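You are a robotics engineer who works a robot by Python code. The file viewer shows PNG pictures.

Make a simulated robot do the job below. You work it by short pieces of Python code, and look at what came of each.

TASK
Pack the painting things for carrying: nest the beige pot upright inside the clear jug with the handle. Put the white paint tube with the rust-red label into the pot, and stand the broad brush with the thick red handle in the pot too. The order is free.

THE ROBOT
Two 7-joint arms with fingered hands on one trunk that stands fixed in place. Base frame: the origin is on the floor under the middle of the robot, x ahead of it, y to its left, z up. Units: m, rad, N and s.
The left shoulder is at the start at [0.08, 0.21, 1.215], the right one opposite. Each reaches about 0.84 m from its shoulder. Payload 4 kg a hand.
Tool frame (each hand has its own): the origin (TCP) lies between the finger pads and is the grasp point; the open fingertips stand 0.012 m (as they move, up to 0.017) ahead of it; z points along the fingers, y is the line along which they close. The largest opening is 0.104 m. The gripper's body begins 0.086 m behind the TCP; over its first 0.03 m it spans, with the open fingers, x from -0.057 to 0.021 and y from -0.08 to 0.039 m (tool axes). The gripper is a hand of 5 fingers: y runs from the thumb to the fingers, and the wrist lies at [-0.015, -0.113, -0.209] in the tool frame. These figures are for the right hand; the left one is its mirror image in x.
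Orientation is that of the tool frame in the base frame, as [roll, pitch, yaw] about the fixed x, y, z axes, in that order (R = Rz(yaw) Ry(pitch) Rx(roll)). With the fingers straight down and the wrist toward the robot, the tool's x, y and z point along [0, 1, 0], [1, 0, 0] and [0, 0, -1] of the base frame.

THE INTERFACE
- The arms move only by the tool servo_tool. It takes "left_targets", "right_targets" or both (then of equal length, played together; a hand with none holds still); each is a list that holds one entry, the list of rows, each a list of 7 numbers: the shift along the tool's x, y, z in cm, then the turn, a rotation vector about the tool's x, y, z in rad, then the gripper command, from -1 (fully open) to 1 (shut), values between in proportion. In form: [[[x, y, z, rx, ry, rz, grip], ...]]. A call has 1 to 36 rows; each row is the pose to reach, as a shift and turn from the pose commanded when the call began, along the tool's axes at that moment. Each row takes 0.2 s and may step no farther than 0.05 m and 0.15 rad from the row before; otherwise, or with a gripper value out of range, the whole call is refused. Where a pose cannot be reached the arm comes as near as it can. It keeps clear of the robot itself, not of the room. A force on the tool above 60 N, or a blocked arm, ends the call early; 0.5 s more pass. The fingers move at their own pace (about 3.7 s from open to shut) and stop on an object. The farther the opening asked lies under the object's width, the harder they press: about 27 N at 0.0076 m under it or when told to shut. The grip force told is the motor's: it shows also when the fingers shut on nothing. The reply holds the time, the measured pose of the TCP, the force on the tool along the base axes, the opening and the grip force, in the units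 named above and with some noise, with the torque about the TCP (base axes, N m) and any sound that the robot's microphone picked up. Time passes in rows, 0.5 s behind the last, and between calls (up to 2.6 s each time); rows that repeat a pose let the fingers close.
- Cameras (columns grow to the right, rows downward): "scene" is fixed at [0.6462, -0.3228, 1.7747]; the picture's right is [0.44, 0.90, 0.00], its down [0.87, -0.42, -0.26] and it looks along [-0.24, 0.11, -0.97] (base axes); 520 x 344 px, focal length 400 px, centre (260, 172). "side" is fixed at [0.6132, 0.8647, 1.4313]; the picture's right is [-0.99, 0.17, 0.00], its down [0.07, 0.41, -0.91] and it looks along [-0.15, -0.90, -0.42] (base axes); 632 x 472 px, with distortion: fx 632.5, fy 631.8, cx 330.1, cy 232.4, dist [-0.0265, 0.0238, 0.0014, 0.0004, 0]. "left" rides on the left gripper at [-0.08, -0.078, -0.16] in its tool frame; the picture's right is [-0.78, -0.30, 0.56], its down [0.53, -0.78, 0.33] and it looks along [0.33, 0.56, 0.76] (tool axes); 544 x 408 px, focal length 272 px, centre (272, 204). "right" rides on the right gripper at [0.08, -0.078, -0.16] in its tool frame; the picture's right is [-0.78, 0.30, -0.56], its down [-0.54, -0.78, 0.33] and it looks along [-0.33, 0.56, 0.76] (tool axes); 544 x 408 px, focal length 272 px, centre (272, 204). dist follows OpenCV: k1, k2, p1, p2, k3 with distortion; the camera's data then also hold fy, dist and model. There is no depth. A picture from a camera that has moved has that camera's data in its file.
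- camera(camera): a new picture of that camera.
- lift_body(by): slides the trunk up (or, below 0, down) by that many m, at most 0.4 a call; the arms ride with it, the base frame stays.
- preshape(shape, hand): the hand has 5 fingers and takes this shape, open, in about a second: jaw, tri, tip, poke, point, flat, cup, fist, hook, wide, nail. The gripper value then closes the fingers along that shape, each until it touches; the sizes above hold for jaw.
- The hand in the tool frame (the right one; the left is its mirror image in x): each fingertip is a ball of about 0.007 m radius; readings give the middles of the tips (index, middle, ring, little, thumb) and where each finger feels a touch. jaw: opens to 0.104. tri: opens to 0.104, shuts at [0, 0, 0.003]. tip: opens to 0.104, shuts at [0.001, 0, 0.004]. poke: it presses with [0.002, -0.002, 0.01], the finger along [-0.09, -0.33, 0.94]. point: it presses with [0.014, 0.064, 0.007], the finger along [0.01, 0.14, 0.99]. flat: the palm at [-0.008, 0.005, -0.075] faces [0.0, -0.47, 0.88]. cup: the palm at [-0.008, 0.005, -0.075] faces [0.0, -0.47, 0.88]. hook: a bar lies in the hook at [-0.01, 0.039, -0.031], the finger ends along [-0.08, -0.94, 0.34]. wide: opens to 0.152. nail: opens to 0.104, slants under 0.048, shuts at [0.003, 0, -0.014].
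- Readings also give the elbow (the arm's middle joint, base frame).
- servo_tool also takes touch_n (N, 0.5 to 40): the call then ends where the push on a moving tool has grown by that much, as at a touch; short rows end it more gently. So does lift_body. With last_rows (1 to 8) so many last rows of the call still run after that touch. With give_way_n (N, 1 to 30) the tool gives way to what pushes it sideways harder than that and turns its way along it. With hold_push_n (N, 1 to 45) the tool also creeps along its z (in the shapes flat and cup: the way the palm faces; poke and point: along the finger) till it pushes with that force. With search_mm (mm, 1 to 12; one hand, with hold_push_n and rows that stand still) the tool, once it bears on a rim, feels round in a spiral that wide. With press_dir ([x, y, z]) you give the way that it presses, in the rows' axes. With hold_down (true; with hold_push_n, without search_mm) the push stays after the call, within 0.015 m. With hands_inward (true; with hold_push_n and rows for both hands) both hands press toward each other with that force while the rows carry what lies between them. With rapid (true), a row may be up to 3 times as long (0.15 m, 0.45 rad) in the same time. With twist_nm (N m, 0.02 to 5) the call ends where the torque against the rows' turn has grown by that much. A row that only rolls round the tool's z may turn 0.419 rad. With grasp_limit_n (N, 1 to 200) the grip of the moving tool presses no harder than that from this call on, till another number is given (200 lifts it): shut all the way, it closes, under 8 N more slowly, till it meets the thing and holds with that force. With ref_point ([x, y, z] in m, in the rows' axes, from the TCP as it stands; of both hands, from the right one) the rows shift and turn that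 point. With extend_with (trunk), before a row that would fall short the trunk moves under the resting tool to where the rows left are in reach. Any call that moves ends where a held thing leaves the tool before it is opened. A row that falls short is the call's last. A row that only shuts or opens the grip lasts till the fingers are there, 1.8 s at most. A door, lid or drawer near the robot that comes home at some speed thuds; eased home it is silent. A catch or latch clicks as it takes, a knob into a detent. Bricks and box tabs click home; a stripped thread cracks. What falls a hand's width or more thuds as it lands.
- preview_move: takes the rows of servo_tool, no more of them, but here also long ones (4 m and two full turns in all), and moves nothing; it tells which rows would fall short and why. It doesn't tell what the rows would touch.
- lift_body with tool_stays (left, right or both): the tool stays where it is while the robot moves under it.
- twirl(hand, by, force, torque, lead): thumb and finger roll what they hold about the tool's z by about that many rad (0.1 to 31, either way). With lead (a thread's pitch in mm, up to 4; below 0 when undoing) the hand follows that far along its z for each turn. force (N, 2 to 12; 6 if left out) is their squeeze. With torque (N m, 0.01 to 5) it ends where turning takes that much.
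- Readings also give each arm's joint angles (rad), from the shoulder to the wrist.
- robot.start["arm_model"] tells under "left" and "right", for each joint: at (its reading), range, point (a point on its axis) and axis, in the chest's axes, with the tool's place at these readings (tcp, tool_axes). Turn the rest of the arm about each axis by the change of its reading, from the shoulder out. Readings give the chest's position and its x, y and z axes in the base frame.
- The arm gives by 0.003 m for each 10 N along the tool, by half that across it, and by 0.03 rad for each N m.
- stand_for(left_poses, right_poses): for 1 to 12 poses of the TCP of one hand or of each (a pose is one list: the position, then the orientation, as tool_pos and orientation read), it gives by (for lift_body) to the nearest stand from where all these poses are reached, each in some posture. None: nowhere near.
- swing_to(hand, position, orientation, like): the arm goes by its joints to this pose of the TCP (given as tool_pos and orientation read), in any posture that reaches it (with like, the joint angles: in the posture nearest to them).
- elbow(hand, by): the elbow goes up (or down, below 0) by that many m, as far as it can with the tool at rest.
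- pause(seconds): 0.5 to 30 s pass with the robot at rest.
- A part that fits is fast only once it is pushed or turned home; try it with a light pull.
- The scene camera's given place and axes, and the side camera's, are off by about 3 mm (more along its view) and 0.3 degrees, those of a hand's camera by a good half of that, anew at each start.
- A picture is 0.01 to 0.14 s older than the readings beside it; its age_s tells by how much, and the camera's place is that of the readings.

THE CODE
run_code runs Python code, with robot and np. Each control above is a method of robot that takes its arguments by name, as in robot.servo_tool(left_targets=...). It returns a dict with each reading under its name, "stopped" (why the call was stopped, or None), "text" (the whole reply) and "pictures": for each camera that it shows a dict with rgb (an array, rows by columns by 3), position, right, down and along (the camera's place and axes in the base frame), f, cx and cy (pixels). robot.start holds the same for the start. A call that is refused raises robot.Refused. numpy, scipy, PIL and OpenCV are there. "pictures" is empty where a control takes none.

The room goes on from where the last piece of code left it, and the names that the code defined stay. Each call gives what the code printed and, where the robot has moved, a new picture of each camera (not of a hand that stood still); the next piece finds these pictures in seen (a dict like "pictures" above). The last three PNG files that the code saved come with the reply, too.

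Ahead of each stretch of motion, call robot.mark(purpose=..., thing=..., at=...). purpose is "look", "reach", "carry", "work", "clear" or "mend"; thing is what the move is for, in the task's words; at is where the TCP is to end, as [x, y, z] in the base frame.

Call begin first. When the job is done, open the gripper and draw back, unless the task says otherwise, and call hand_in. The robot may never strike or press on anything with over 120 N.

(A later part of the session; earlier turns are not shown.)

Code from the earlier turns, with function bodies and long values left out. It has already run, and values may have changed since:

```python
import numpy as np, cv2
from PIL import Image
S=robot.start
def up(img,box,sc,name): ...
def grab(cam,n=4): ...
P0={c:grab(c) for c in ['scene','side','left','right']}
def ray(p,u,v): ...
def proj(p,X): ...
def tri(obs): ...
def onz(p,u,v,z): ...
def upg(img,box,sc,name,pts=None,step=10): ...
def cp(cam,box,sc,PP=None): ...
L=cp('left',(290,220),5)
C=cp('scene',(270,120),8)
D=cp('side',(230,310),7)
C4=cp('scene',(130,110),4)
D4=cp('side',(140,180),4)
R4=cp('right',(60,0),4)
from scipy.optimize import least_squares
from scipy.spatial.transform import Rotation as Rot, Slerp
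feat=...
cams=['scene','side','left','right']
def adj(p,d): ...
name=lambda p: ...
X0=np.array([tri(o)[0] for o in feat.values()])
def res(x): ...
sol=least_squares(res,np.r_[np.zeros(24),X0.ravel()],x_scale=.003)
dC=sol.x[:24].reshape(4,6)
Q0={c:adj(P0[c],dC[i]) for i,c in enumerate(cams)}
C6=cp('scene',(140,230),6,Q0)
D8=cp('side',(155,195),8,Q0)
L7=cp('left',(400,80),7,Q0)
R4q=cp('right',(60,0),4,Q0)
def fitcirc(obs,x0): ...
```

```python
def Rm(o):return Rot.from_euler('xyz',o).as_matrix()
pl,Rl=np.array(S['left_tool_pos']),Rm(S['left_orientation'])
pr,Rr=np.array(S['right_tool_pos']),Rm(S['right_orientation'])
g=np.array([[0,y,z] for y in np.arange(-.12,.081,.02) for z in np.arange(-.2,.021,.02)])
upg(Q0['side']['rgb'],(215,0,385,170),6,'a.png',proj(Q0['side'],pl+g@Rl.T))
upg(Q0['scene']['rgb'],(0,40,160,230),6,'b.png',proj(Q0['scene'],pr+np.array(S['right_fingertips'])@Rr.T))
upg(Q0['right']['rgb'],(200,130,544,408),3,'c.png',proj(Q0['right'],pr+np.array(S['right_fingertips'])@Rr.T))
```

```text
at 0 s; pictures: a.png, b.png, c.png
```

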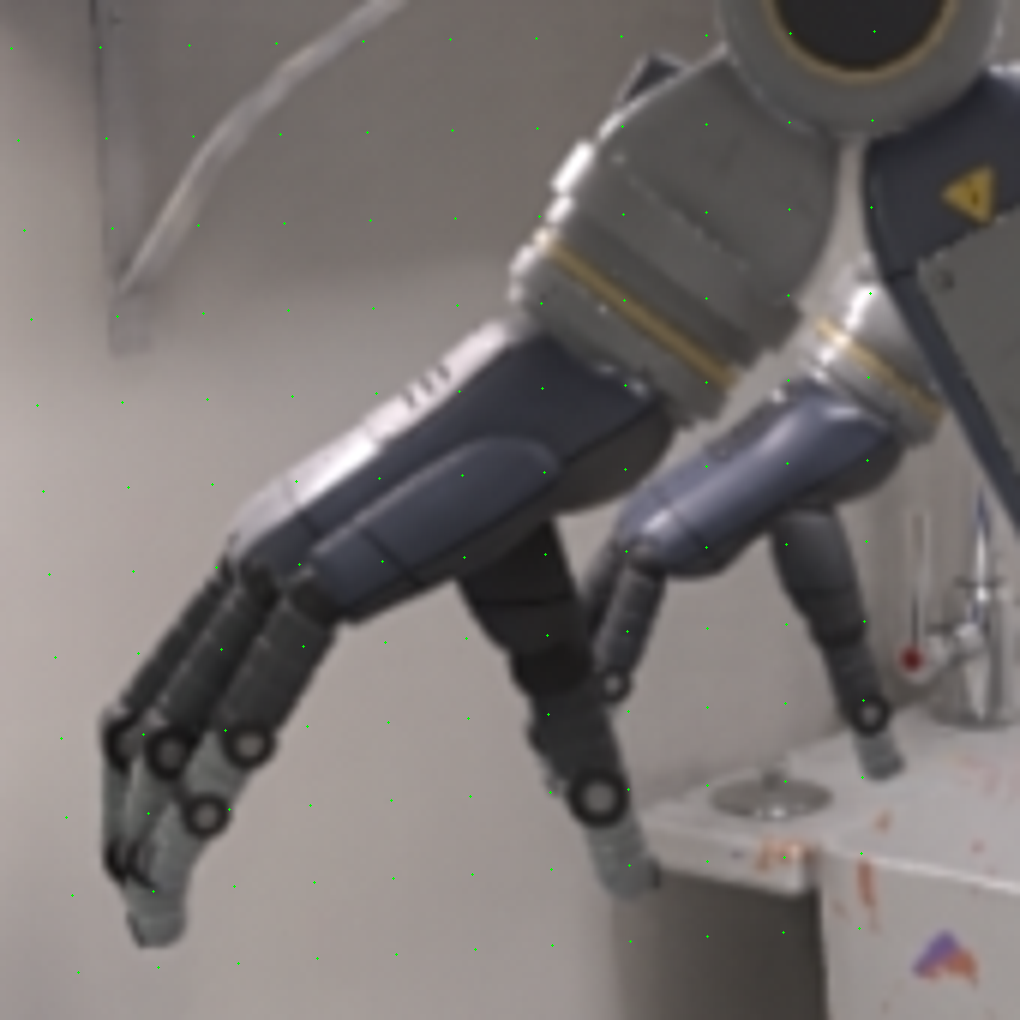

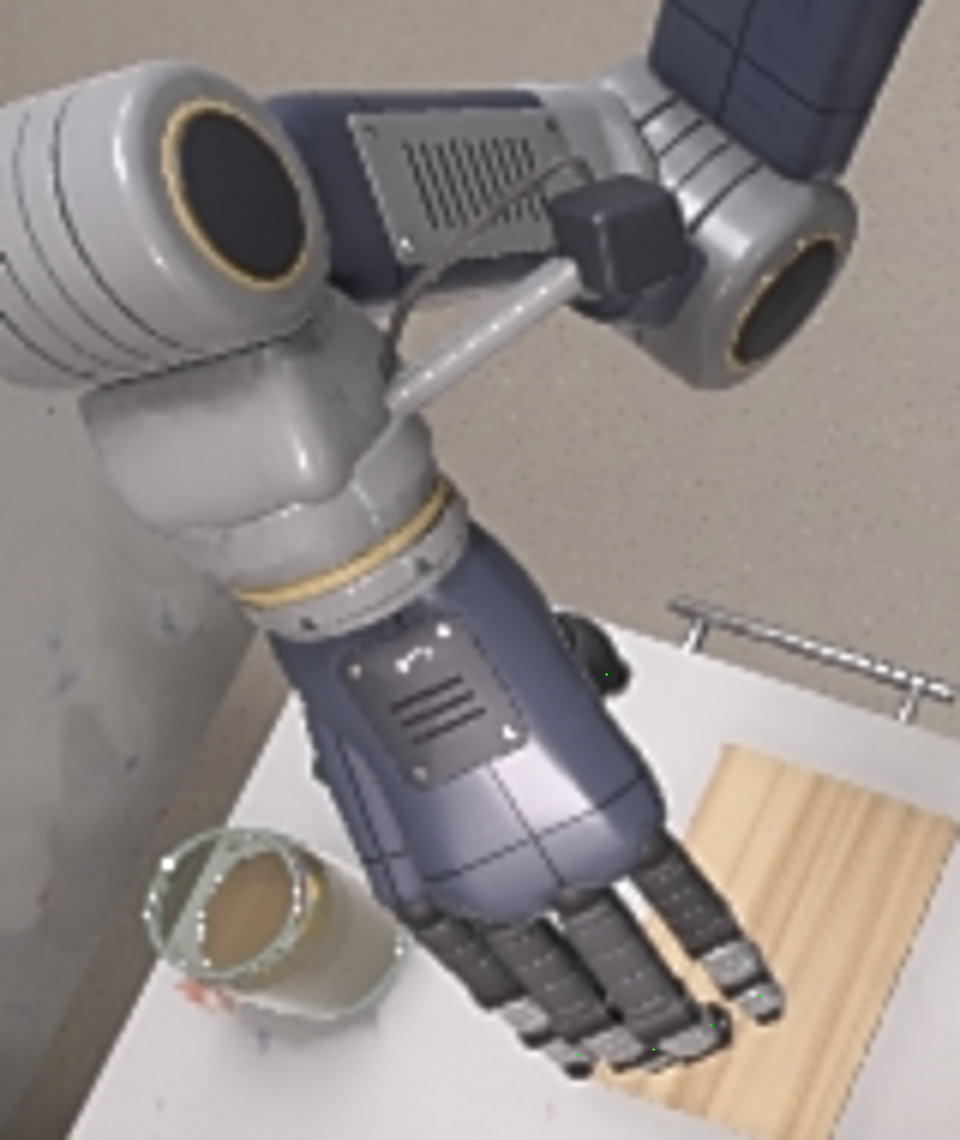

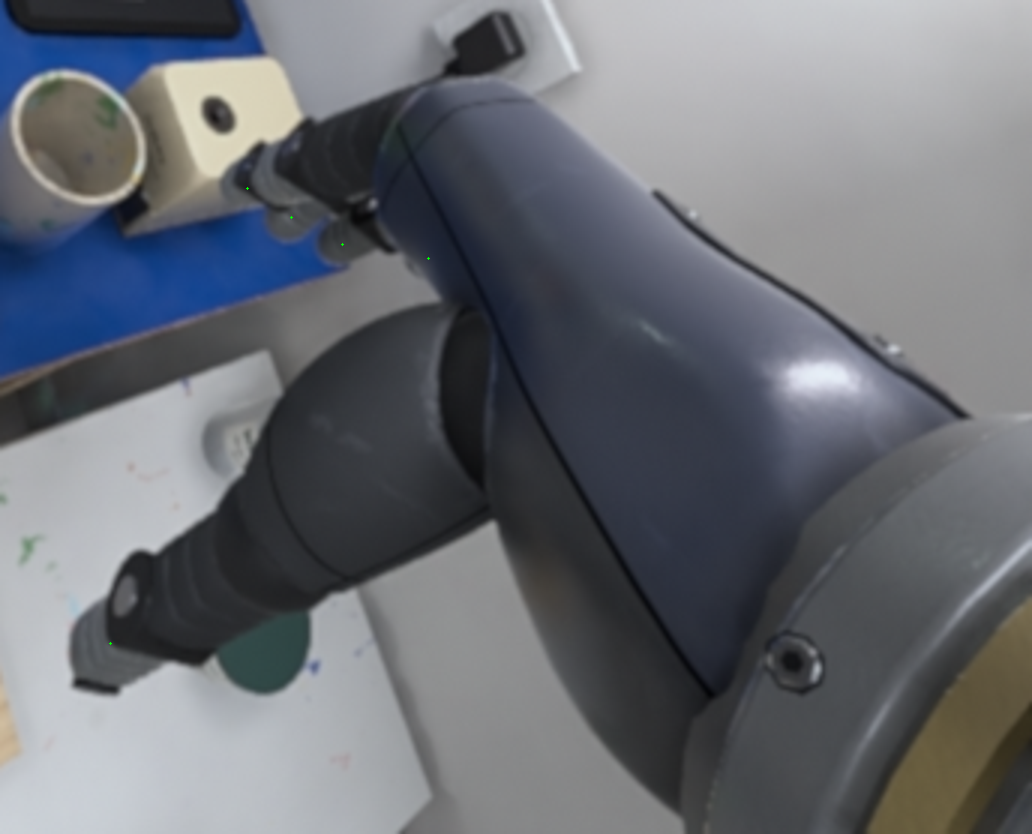

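```python
from scipy.interpolate import CubicSpline, PchipInterpolator
R0=np.array([[0,1,0],[1,0,0],[0,0,-1.]]).T
def RT(psi,beta=0,gam=0):
    return Rot.from_euler('z',psi,degrees=True).as_matrix()@R0@Rot.from_euler('x',gam,degrees=True).as_matrix()@Rot.from_euler('y',beta,degrees=True).as_matrix()
G=lambda w:float(np.clip(1-2*w/0.104,-1,1))
last=S
def pose(h,r=None):
    r=r or last
    return np.array(r[h+'_tool_pos']),Rm(r[h+'_orientation'])
def rows_from(h,traj,base=None):
    p0,Ra=base or pose(h)
    return [[*map(float,(Ra.T@(p-p0))*100),*map(float,Rot.from_matrix(Ra.T@R).as_rotvec()),float(g)] for p,R,g in traj]
def path(h,wps,g,v=0.035,w=0.11,n=None,base=None,blend=0.03):
    # polyline through waypoints with rounded corners and eased ends
    p0,Ra=base or pose(h)
    Ps=[p0]+[np.array(a,float) for a,b in wps];Rs=[Ra]+[b for a,b in wps]
    d=[max(np.linalg.norm(Ps[i+1]-Ps[i])/v,Rot.from_matrix(Rs[i].T@Rs[i+1]).magnitude()/w,1e-3) for i in range(len(wps))]
    s=np.r_[0,np.cumsum(d)];T=s[-1]
    V=np.array([np.r_[p,Rot.from_matrix(Ra.T@R).as_rotvec()] for p,R in zip(Ps,Rs)])
    sl=Slerp(s,Rot.from_matrix(np.array(Rs)))
    def lin(t):
        t=np.clip(t,0,T)
        return np.r_[[np.interp(t,s,V[:,k]) for k in range(3)],Rot.from_matrix(Ra.T@sl(t).as_matrix()).as_rotvec()]
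    n=n or int(np.ceil(T))+2
    sp=np.minimum(1,np.minimum(np.arange(1,n+1),np.arange(n,0,-1))/3.);ts=np.cumsum(sp)/sp.sum()*T
    out=[]
    for i,t in enumerate(ts):
        b=max(0,min(blend/v,t,T-t))
        x=np.mean([lin(t+u) for u in np.linspace(-b,b,11)],0)
        out.append((x[:3],Ra@Rot.from_rotvec(x[3:]).as_matrix(),g(i,n) if callable(g) else g))
    return out
def show(r,h='right'):
    global last
    last=r
    print('\n'.join(l for l in r['text'].split('\n') if not l.startswith(('left' if h=='right' else 'right' if h=='left' else 'zz','chest axes','trunk'))))
def go(h,traj,base=None,**kw):
    r=robot.servo_tool(**{h+'_targets':[rows_from(h,traj,base)]},**kw);show(r,h);return r
def prev(h,traj):
    print(robot.preview_move(**{h+'_targets':[rows_from(h,traj)]})['text'])
pot=np.array([0.5612,-0.4772]);jug=np.array([0.678,-0.2697])
psi=-15;u=np.array([np.cos(np.radians(psi)),np.sin(np.radians(psi))])
Rp=RT(psi,-10,2)
pg=np.r_[pot-0.04*u,0.830]
prev('right',[(pg+[0,0,.05],Rp,0),(pg,Rp,0),(pg+[0,0,.18],Rp,0),(np.r_[jug-.03*u,1.0],Rp,0),(np.r_[jug-.03*u,.84],RT(psi,-10,8),0)])
prev('right',[(np.array([.53,-.06,.755]),RT(-44.5,-25),0),(np.r_[jug,1.02],RT(40,-50),0),(np.r_[jug,.86],RT(40,-50),0),(np.array([.47,-.11,.75]),RT(42,-25),0),(np.r_[jug,1.06],RT(42,-55),0)])
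```

```text
every row is in reach
right fingertips at the last pose, as now bent (base frame): [[0.705, -0.27, 0.828], [0.702, -0.287, 0.83], [0.699, -0.303, 0.836], [0.696, -0.314, 0.858], [0.592, -0.246, 0.846]]
every row is in reach
right fingertips at the last pose, as now bent (base frame): [[0.72, -0.228, 1.053], [0.728, -0.235, 1.066], [0.732, -0.24, 1.082], [0.726, -0.236, 1.106], [0.635, -0.308, 1.059]]
at 0 s; pictures: scene, side
```

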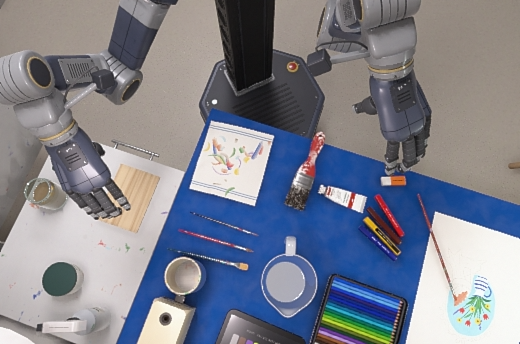

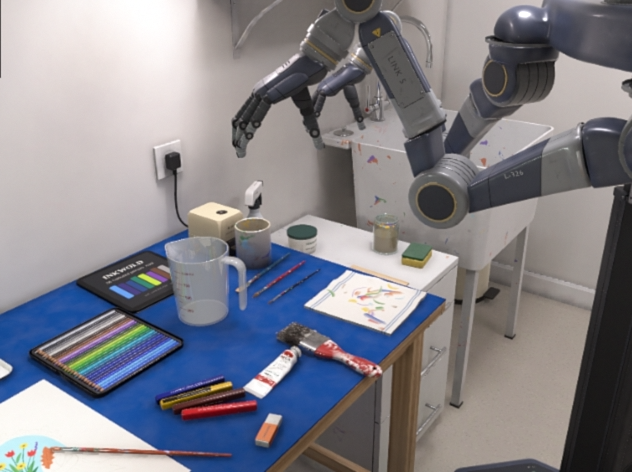

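```python
robot.mark(purpose='reach',thing='beige pot',at=[float(a) for a in pg])
r=robot.preshape(shape='tri',hand='right');show(r)
tr=path('right',[(pg+[-.01,0,.10],Rp),(pg+[0,0,.035],Rp)],G(.028),n=13)
r=go('right',tr)
def look(cs=('scene','side','right'),n=3):
    return {c:(adj(grab(c,n),dC[cams.index(c)]) if c in('scene','side') else grab(c,n)) for c in cs}
def circ(c,z,r,n=40):
    a=np.linspace(0,2*np.pi,n,endpoint=False);return np.stack([c[0]+r*np.cos(a),c[1]+r*np.sin(a),z+0*a],1)
def tips(h='right'):
    p,R=pose(h);return p+np.array(last[h+'_fingertips'])@R.T
Q=look()
pts=np.r_[circ(pot,.837,.04),tips()]
print(tips())
upg(Q['side']['rgb'],(200,130,340,280),7,'a.png',proj(Q['side'],pts))
upg(Q['right']['rgb'],(150,90,420,340),4,'b.png',proj(Q['right'],pts))
```

```text
time_s: 0.9
right_tool_pos: [0.365, -0.491, 1.0567]
right_orientation: [-3.141, -0.004, 1.57]
right_wrist_force: [-0.3, -0.6, 0.2]
right_ft_torque: [0.02, 0.0, -0.03]
right_width: 0.1021
right_gripper_force: 0.0
right_shape: tri
right_fingertips: [[0.0093, 0.0578, 0.0029], [-0.01, 0.0589, 0.0037], [-0.0257, -0.0083, -0.0502], [-0.0373, -0.0083, -0.0558], [-0.0001, -0.0589, 0.0016]]
right_joint angles: [1.288, 0.855, -0.309, 1.794, 0.888, -2.016, -0.389]
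right_elbow: [0.1365, -0.4153, 1.0032]
chest position: [0.0025, -0.0017, 1.2149]
time_s: 4.7
right_tool_pos: [0.5231, -0.4658, 0.8673]
right_orientation: [-3.106, 0.175, 1.316]
right_wrist_force: [-0.6, 0.3, 0.1]
right_ft_torque: [-0.02, 0.0, 0.03]
right_width: 0.0282
right_gripper_force: 0.1
right_shape: tri
right_fingertips: [[0.0087, 0.0211, 0.0035], [-0.0084, 0.0211, 0.0047], [-0.0247, -0.007, -0.0542], [-0.0362, -0.0075, -0.0616], [-0.0001, -0.022, 0.0035]]
right_joint angles: [1.031, 0.625, -0.738, 1.449, 0.276, -1.293, -0.051]
right_elbow: [0.1535, -0.3582, 0.9624]
right joints allow a turn about the tool's z of: [2.443, -1.92]
chest position: [0.0029, -0.0013, 1.2148]
[[ 0.5454 -0.4635  0.8616]
 [ 0.541  -0.48    0.8634]
 [ 0.5145 -0.4789  0.9252]
 [ 0.5117 -0.4885  0.9345]
 [ 0.5016 -0.4608  0.8646]]
at 5 s; pictures: scene, right, side, a.png, b.png
```

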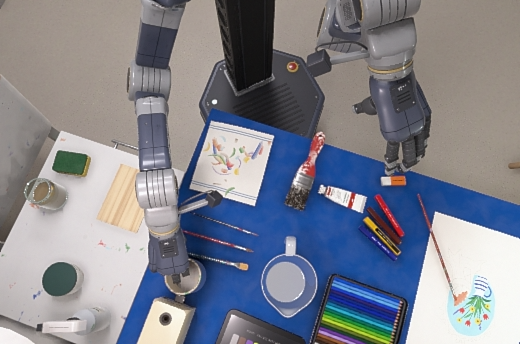

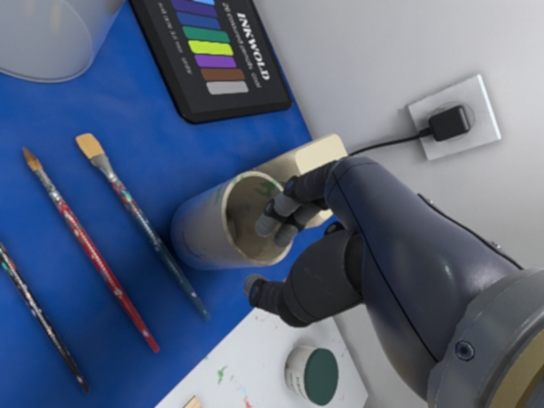

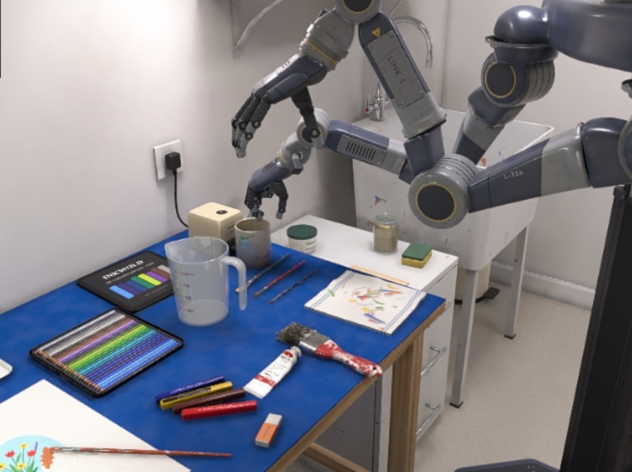

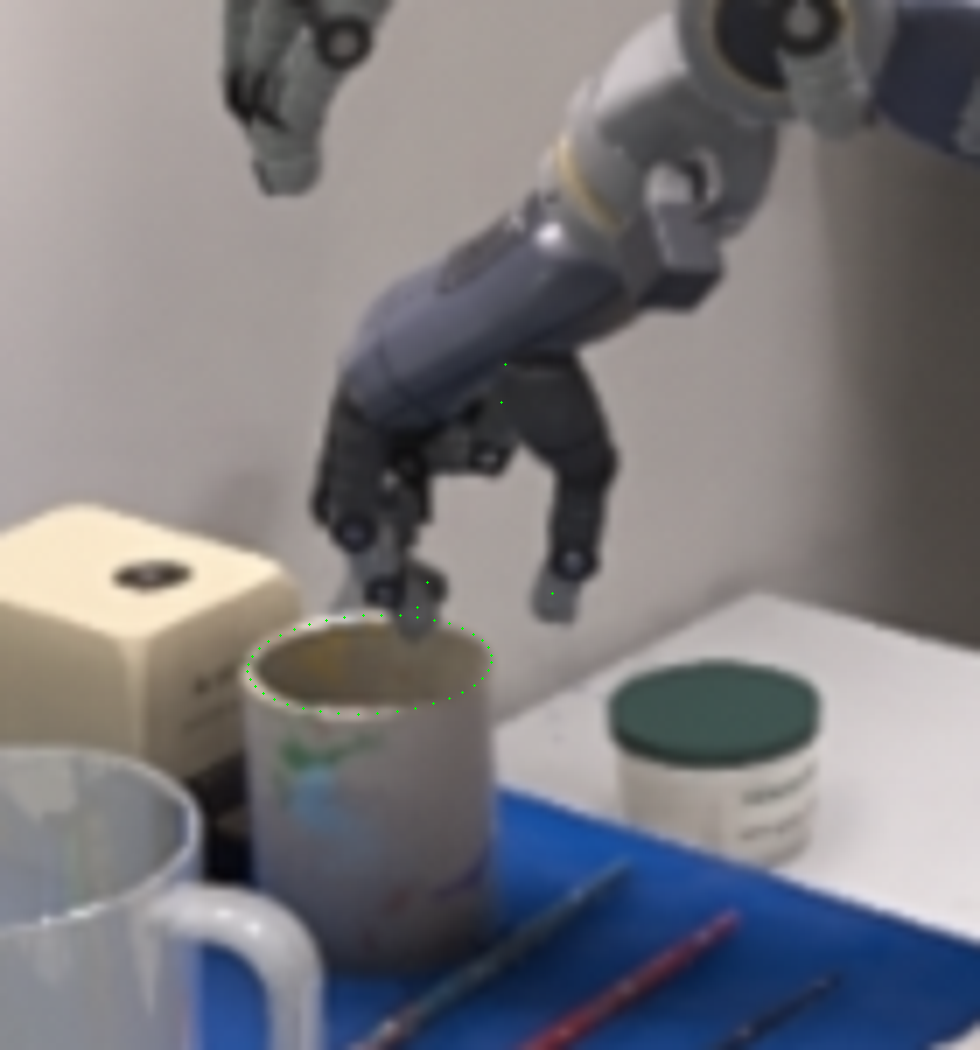

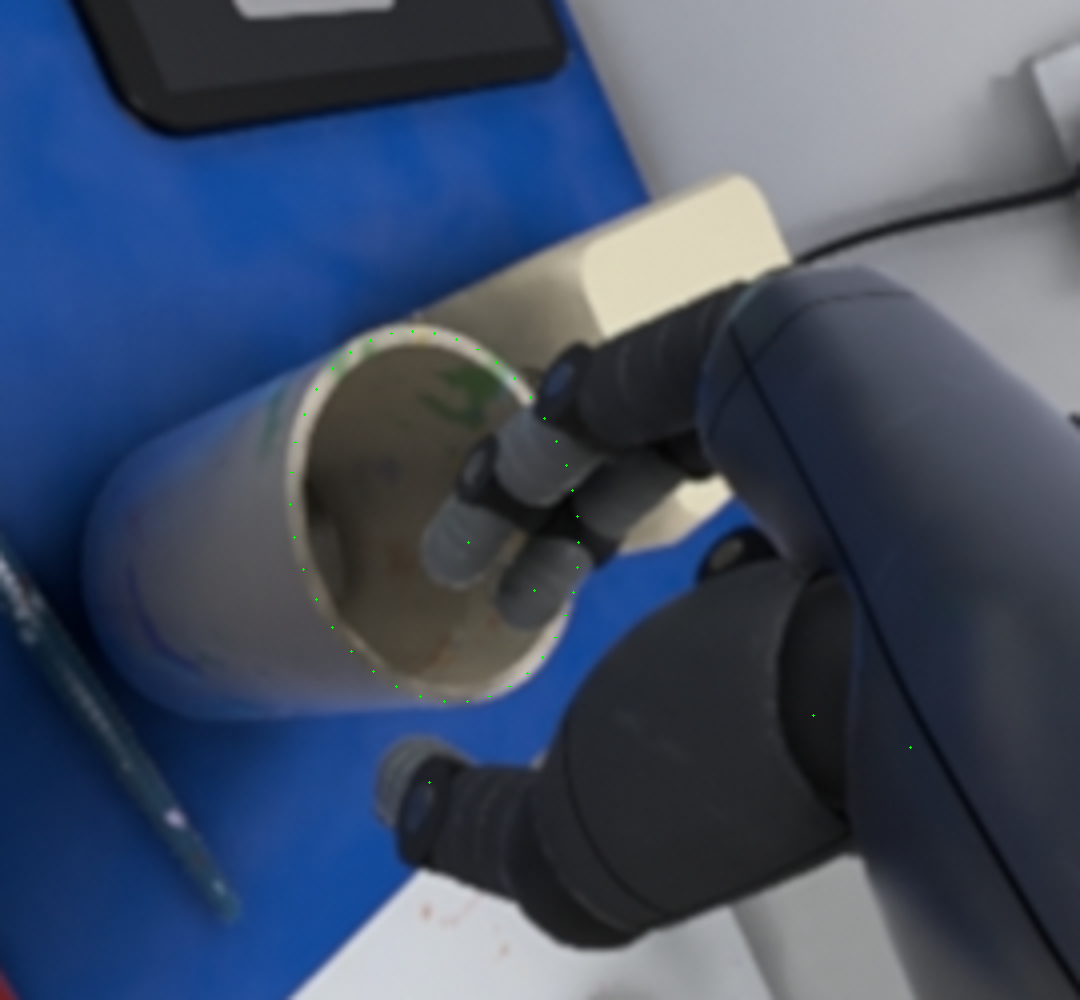

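```python
pg=np.r_[pot-0.0387*u,0.829]
tr=path('right',[(pg,Rp)],lambda i,n:G(.028-.01*(i+1)/n),n=5)
tr+=[(pg,Rp,G(.012)),(pg,Rp,1),(pg,Rp,1),(pg,Rp,1)]
r=go('right',tr)
Q=look()
pts=np.r_[circ(pot,.838,.0395),tips()]
print(tips())
upg(Q['side']['rgb'],(200,130,340,280),7,'a.png',proj(Q['side'],pts))
upg(Q['right']['rgb'],(150,90,420,340),4,'b.png',proj(Q['right'],pts))
```

```text
time_s: 7.7
right_tool_pos: [0.5239, -0.468, 0.8267]
right_orientation: [-3.108, 0.175, 1.319]
right_wrist_force: [-0.3, 0.7, -0.2]
right_mean force: [-0.25, 0.53, -0.06]
right_ft_torque: [0.01, -0.05, 0.03]
right_width: 0.0086
right_gripper_force: 27.1
right_shape: tri
right_fingertips: [[0.0073, 0.0083, 0.0021], [-0.0095, 0.0099, 0.0034], [-0.0256, -0.0056, -0.0653], [-0.0377, -0.0073, -0.0701], [0.0018, -0.0053, -0.0004]]
right_touch: [[0.0078, 0.0046, 0.0018], [-0.0102, 0.0049, 0.0042], -, -, [-0.0006, 0.0001, -0.0002]]
right_joint angles: [1.033, 0.569, -0.745, 1.379, 0.246, -1.178, -0.072]
right_elbow: [0.1428, -0.3453, 0.9563]
right joints allow a turn about the tool's z of: [2.269, -1.745]
chest position: [0.0029, -0.0012, 1.2148]
[[ 0.5336 -0.4635  0.8231]
 [ 0.5309 -0.4801  0.8247]
 [ 0.5172 -0.4805  0.8956]
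 [ 0.5129 -0.4909  0.9025]
 [ 0.5192 -0.4649  0.827 ]]
at 8 s; pictures: scene, right, side, a.png, b.png
```

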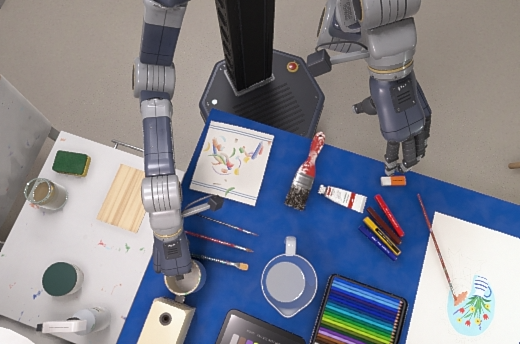

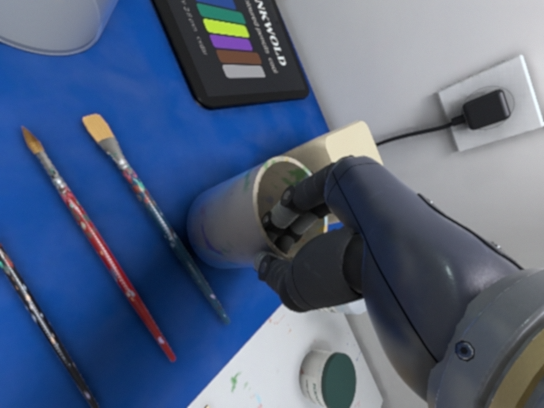

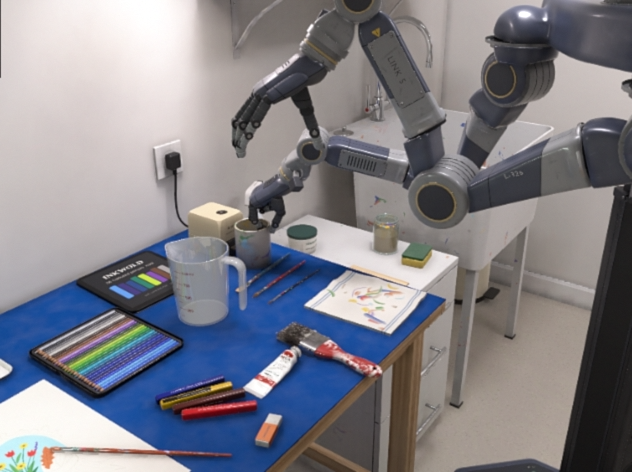

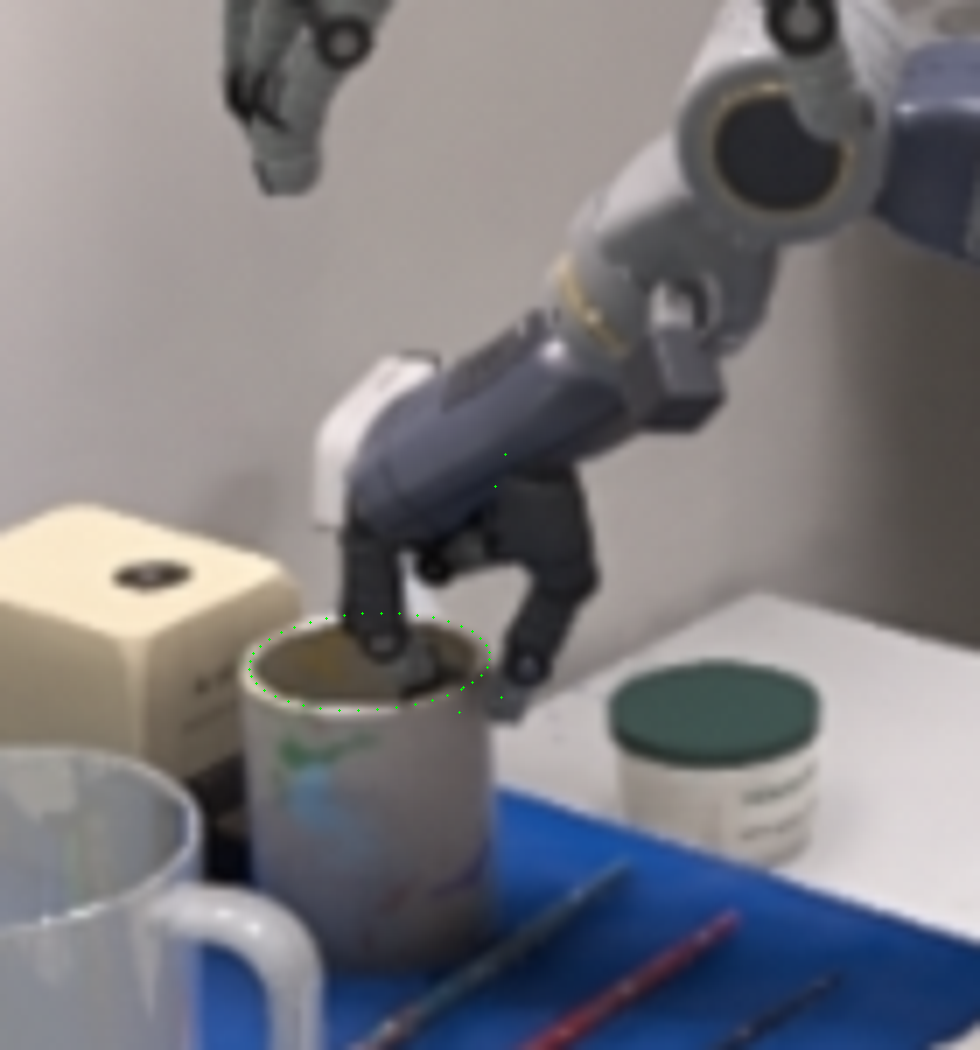

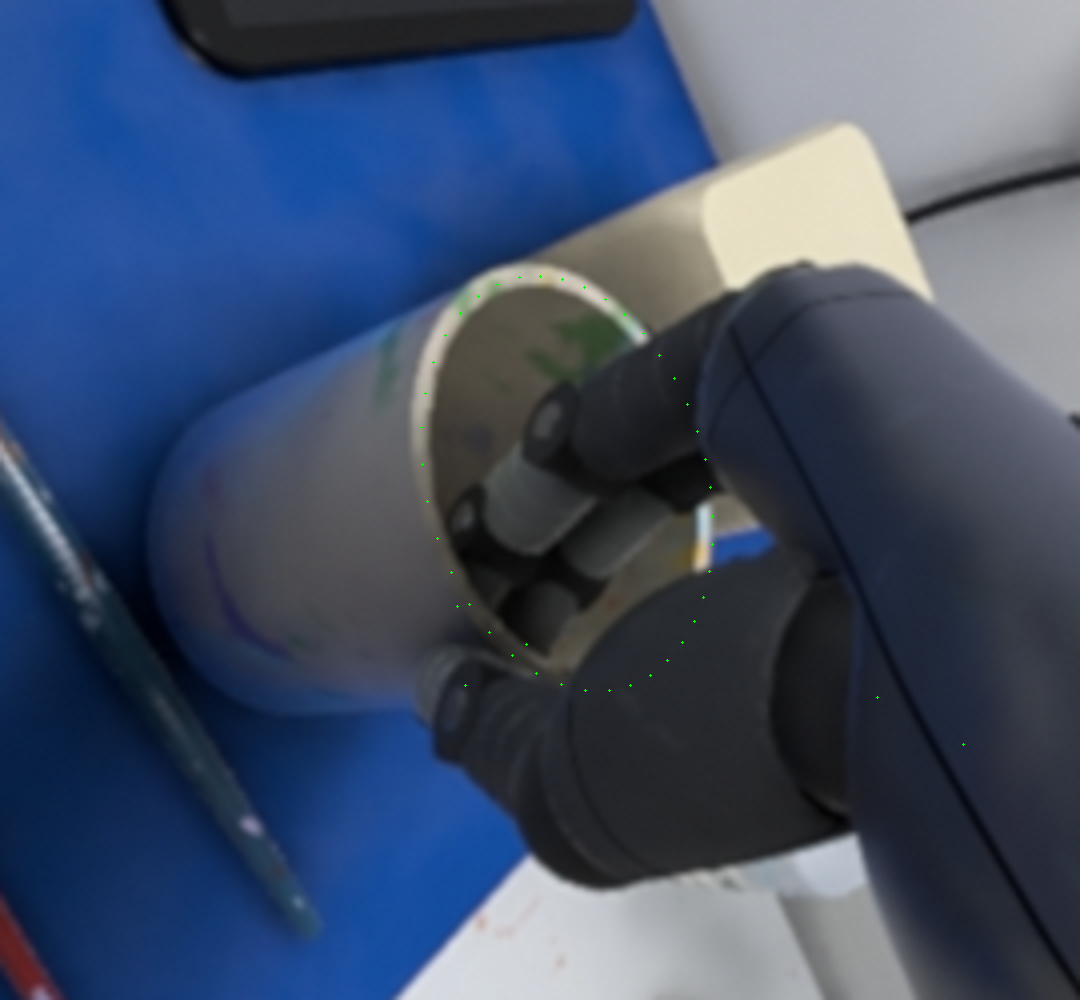

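```python
cmd={'right':pose('right'),'left':pose('left')}
def go(h,traj,**kw):
    r=robot.servo_tool(**{h+'_targets':[rows_from(h,traj,cmd[h])]},**kw);show(r,h)
    print('stopped:',r['stopped'])
    cmd[h]=pose(h) if r['stopped'] else (np.array(traj[-1][0]),traj[-1][1])
    return r
def pth(h,wps,g,**kw): return path(h,wps,g,base=cmd[h],**kw)
pg0,Rg0=pose('right');Qg=Q
robot.mark(purpose='carry',thing='beige pot',at=[0.648,-0.262,0.84])
tr=pth('right',[(pg0+[-.002,0,.04],Rg0)],1,n=7)
r=go('right',tr)
Q=look()
p,R=pose('right')
T=lambda X:(X-pg0)@Rg0@R.T+p
pts=np.r_[T(circ(pot+[.001,0],.838,.0395)),T(circ(pot+[.001,0],.741,.0415)),tips()]
upg(Q['side']['rgb'],(200,130,340,280),7,'a.png',proj(Q['side'],pts))
upg(Q['right']['rgb'],(150,90,420,340),4,'b.png',proj(Q['right'],pts))
```

```text
time_s: 9.5
right_tool_pos: [0.5224, -0.4676, 0.8666]
right_orientation: [-3.105, 0.174, 1.317]
right_wrist_force: [1.5, 0.0, -2.4]
right_ft_torque: [0.0, 0.06, 0.0]
right_width: 0.0048
right_gripper_force: 26.7
right_shape: tri
right_fingertips: [[0.0093, 0.0089, 0.0031], [-0.0061, 0.0091, 0.0014], [-0.0256, -0.0041, -0.0661], [-0.0376, -0.0043, -0.0707], [0.0017, -0.0043, 0.0009]]
right_touch: [[0.0095, 0.0048, 0.0025], [-0.0075, 0.0055, 0.0016], -, -, [0.0023, 0.001, 0.0022]]
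right_joint angles: [1.023, 0.621, -0.719, 1.452, 0.271, -1.3, -0.063]
right_elbow: [0.1526, -0.356, 0.9602]
right joints allow a turn about the tool's z of: [2.443, -1.92]
chest position: [0.004, -0.002, 1.2162]
stopped: None
at 10 s; pictures: scene, right, side, a.png, b.png
```

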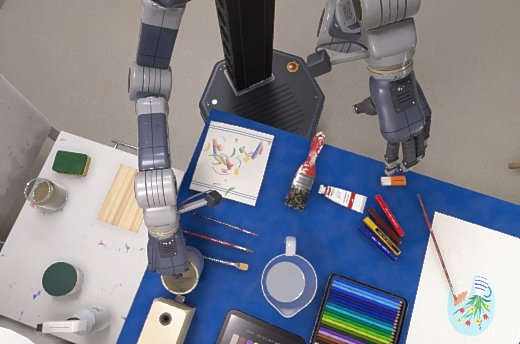

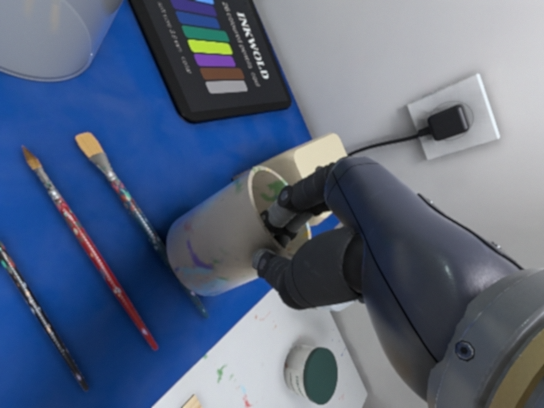

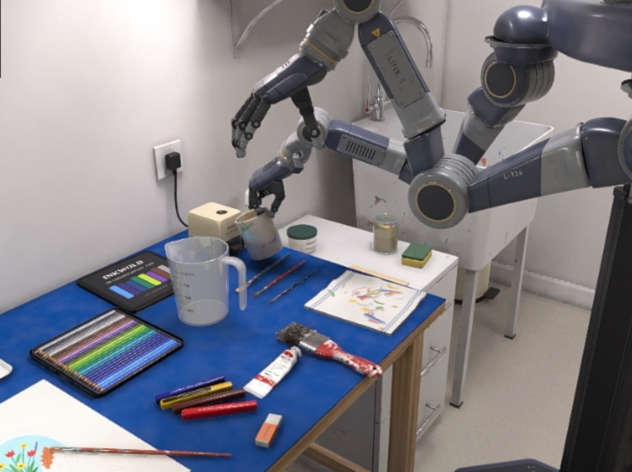

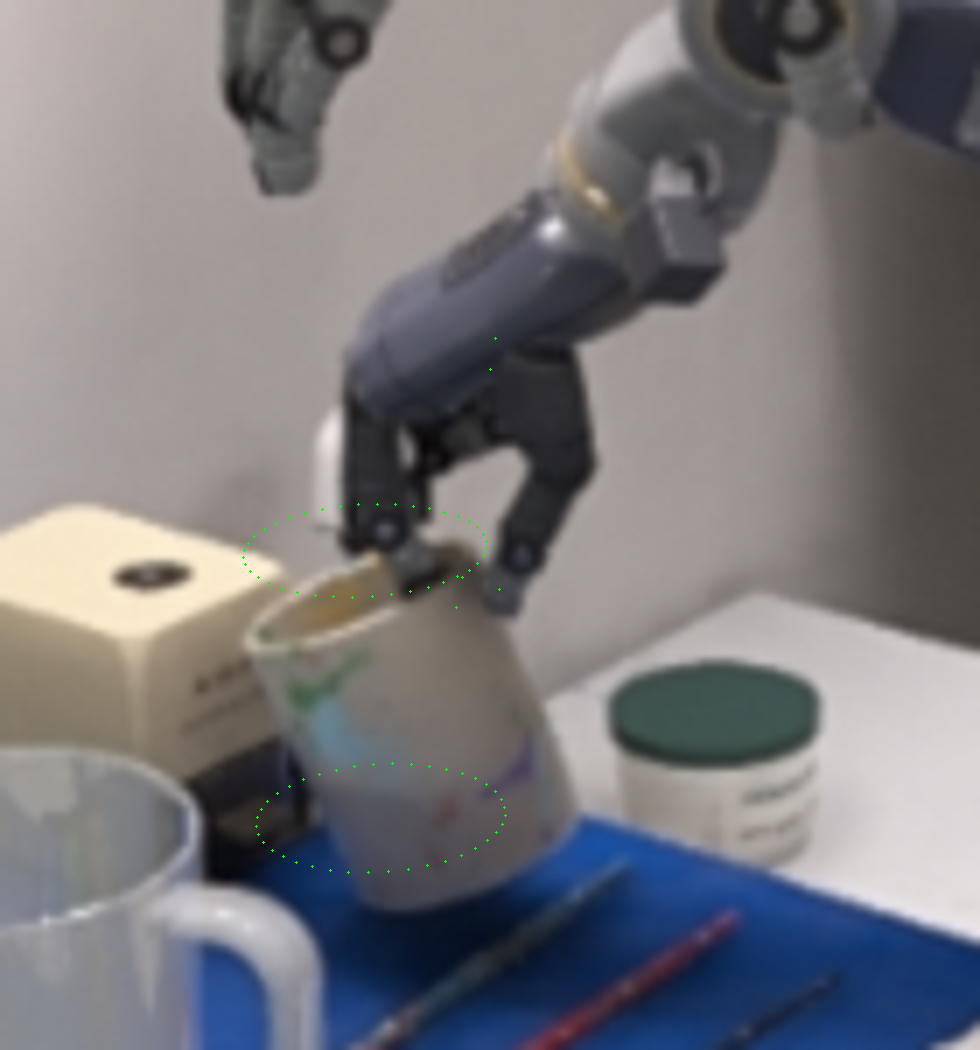

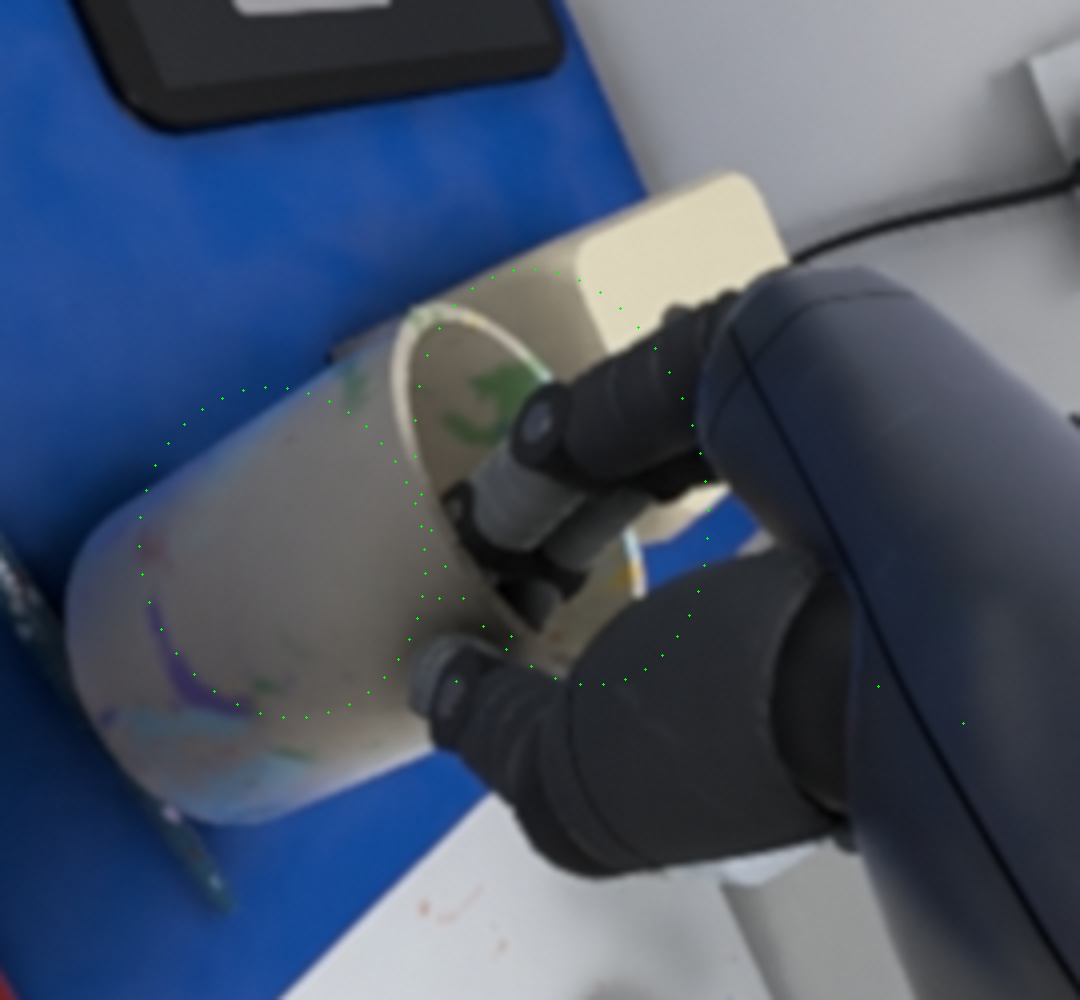

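```python
p,R=pose('right')
def camat(cam,pa,Ra,pb,Rb):
    q=dict(cam);M=Rb@Ra.T
    q['position']=pb+M@(cam['position']-pa)
    for k in['right','down','along']:q[k]=M@cam[k]
    return q
p1,R1=np.array([0.5231,-0.4658,0.8673]),Rm([-3.106,0.175,1.316])
Q1=dict(side=Q['side'],right=camat(Q['right'],p,R,p1,R1))
d1=cp('side',(200,130),7,Q1);r1=cp('right',(150,90),4,Q1)
for n,o in dict(thIP=[d1(572,560),r1(422,805)],DIP=[d1(383,592),r1(478,468)],PIP=[d1(352,530),r1(560,385)],thMP=[d1(585,462),r1(585,865)],thtip=[d1(555,600),r1(420,780)],itip=[d1(413,615),r1(458,552)],MCP=[d1(362,408),r1(715,355)]).items():
    X,e=tri(o);print(n,(X-p1)@R1,e)
def onx(c,u,v,x,pp,RR):
    o,d=ray(c,u,v);o=(o-pp)@RR;d=d@RR;return o+d*(x-o[0])/d[0]
for n,a,x in[('midPIP out',(313,505),-.012),('th IP out',(600,560),0),('thMP out',(619,462),0),('th tip out',(579,615),0),('th mid out',(604,510),0),('iPIP out',(328,535),.012),('iDIP out',(362,597),.01),('ringPIP low',(415,522),-.03)]:
    print(n,onx(*d1(*a),x,p1,R1))
d2=cp('side',(200,130),7,Q);r2=cp('right',(150,90),4,Q)
def fitrim(obs,x0,r=.0395):
    def f(x):
        n=np.array([x[3],x[4],1]);n/=np.linalg.norm(n);out=[]
        for c,u_,v_ in obs:
            a=np.cross(n,[0,1,0]);a/=np.linalg.norm(a);b=np.cross(n,a);t=np.linspace(0,2*np.pi,2000)
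            pp=proj(c,x[:3]+r*(np.outer(np.cos(t),a)+np.outer(np.sin(t),b)))
            out.append(np.min(np.linalg.norm(pp-[u_,v_],axis=1)))
        return out
    s=least_squares(f,x0,x_scale=[.001,.001,.001,.02,.02],diff_step=1e-4);return s.x,np.round(s.fun,1)
print(fitrim([d2(250,640),d2(300,645),d2(350,622),d2(300,590),d2(350,565),d2(455,545),r2(398,380),r2(440,310),r2(500,335),r2(540,372),r2(412,460),r2(640,575),r2(630,530),r2(535,628),r2(480,577)],[.558,-.476,.863,.38,-.1]))
```

```text
thIP [ 0.008  -0.0314 -0.0147] [array([-0. , -0.1]), array([-0.1,  0.1])]
DIP [ 0.016   0.0299 -0.0074] [array([-0. , -0.1]), array([-0.1,  0.1])]
PIP [ 0.0179  0.0364 -0.032 ] [array([0.1, 0. ]), array([ 0.3, -0.2])]
thMP [-0.0003 -0.0379 -0.0463] [array([0.2, 0. ]), array([ 0.4, -0.9])]
thtip [-0.0004 -0.0219  0.006 ] [array([-0.3, -0.1]), array([-0.6,  1.1])]
itip [0.0066 0.0229 0.0082] [array([0.3, 0.1]), array([ 0.6, -0.6])]
MCP [ 0.0136  0.0273 -0.0709] [array([0.9, 1.5]), array([ 6.5, -3.5])]
midPIP out [-0.012   0.0563 -0.023 ]
th IP out [ 0.     -0.039  -0.0095]
thMP out [ 0.     -0.0485 -0.0467]
th tip out [ 0.     -0.0301  0.0119]
th mid out [ 0.     -0.042  -0.0286]
iPIP out [ 0.012   0.0462 -0.0266]
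iDIP out [ 0.01    0.0385 -0.0015]
ringPIP low [-0.03    0.0277 -0.0051]
(array([ 0.5645, -0.4806,  0.8601,  0.3881, -0.1484]), array([0.6, 0.4, 1.2, 0.2, 0.1, 0.8, 0.3, 0.2, 0. , 0.1, 0.8, 0.1, 0. ,
       0.8, 0.3]))
at 10 s; pictures: none, as the robot has not moved
```

```python
Q=look(n=6)
d2=cp('side',(200,130),7,Q);r2=cp('right',(150,90),4,Q)
for n,o in dict(thIP=[d2(521,554),r2(452,702)],PIP=[d2(386,530),r2(537,425)],ringPIP=[d2(432,458)]).items():
    if len(o)>1: X,e=tri(o);print(n,(X-p)@R,e)
for n,a,x in[('midPIP out',(342,540),-.009),('midPIP c',(365,532),-.009),('th IP out',(546,558),0.001),('thMP out',(597,468),0),('th mid out',(567,515),0),('iPIP out',(362,535),.012),('ringPIP',(432,458),-.025)]:
    print(n,onx(*d2(*a),x,p,R))
for n,a,x in[('midDIP',(550,578),-.007),('midPIP',(675,465),-.009),('midPIP',(675,465),-.011)]:
    print(n,onx(*r2(*a),x,p,R))
for n,a,x in[('midDIP28',(590,535),-.009),('midPIP28',(690,440),-.011)]:
    print(n,onx(*r1(*a),x,p1,R1))
for n,a,z in[('sh top NL',(80,420),.843),('sh top NR',(280,485),.843),('sh base NR',(333,467),.74),('sh base R',(235,684),.74),('lid',(530,485),.75),('lid2',(455,684),.75),('lid3',(980,640),.75),('b3',(645,222),.743),('b3mid',(400,166),.743)]:
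    print(n,onz(*C6(*a),z))
upg(Q['side']['rgb'],(230,165,300,235),14,'a.png')
upg(Q['scene']['rgb'],(135,230,215,310),12,'b.png',proj(Q['scene'],p+np.array([[x,y,-.025] for x in np.arange(-.06,.031,.01) for y in np.arange(0,.061,.01)])@R.T))
im=Q['right']['rgb'].astype(float);im=(255*(im/255)**.6).astype(np.uint8)
upg(im,(240,150,370,320),7,'c.png')
```

```text
thIP [ 0.0104 -0.0156 -0.018 ] [array([0.3, 0.1]), array([ 0.6, -0.9])]
PIP [ 0.0201  0.0254 -0.0333] [array([0.1, 0. ]), array([ 0.3, -0.3])]
midPIP out [-0.009   0.0482 -0.0113]
midPIP c [-0.009   0.0401 -0.0144]
th IP out [ 0.001  -0.021  -0.0108]
thMP out [ 0.     -0.0406 -0.0443]
th mid out [ 0.     -0.0292 -0.0266]
iPIP out [ 0.012   0.0357 -0.0265]
ringPIP [-0.025   0.0185 -0.033 ]
midDIP [-0.007   0.0207 -0.0043]
midPIP [-0.009   0.0377 -0.0311]
midPIP [-0.011   0.0403 -0.0282]
midDIP28 [-0.009   0.0297 -0.0103]
midPIP28 [-0.011   0.045  -0.0308]
sh top NL [ 0.581  -0.5556  0.843 ]
sh top NR [ 0.6345 -0.4983  0.843 ]
sh base NR [ 0.6362 -0.4956  0.74  ]
sh base R [ 0.6943 -0.5639  0.74  ]
lid [ 0.6776 -0.4253  0.75  ]
lid2 [ 0.7322 -0.4834  0.75  ]
lid3 [ 0.8092 -0.2894  0.75  ]
b3 [ 0.6046 -0.339   0.743 ]
b3mid [ 0.5386 -0.4215  0.743 ]
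at 10 s; pictures: a.png, b.png, c.png
```

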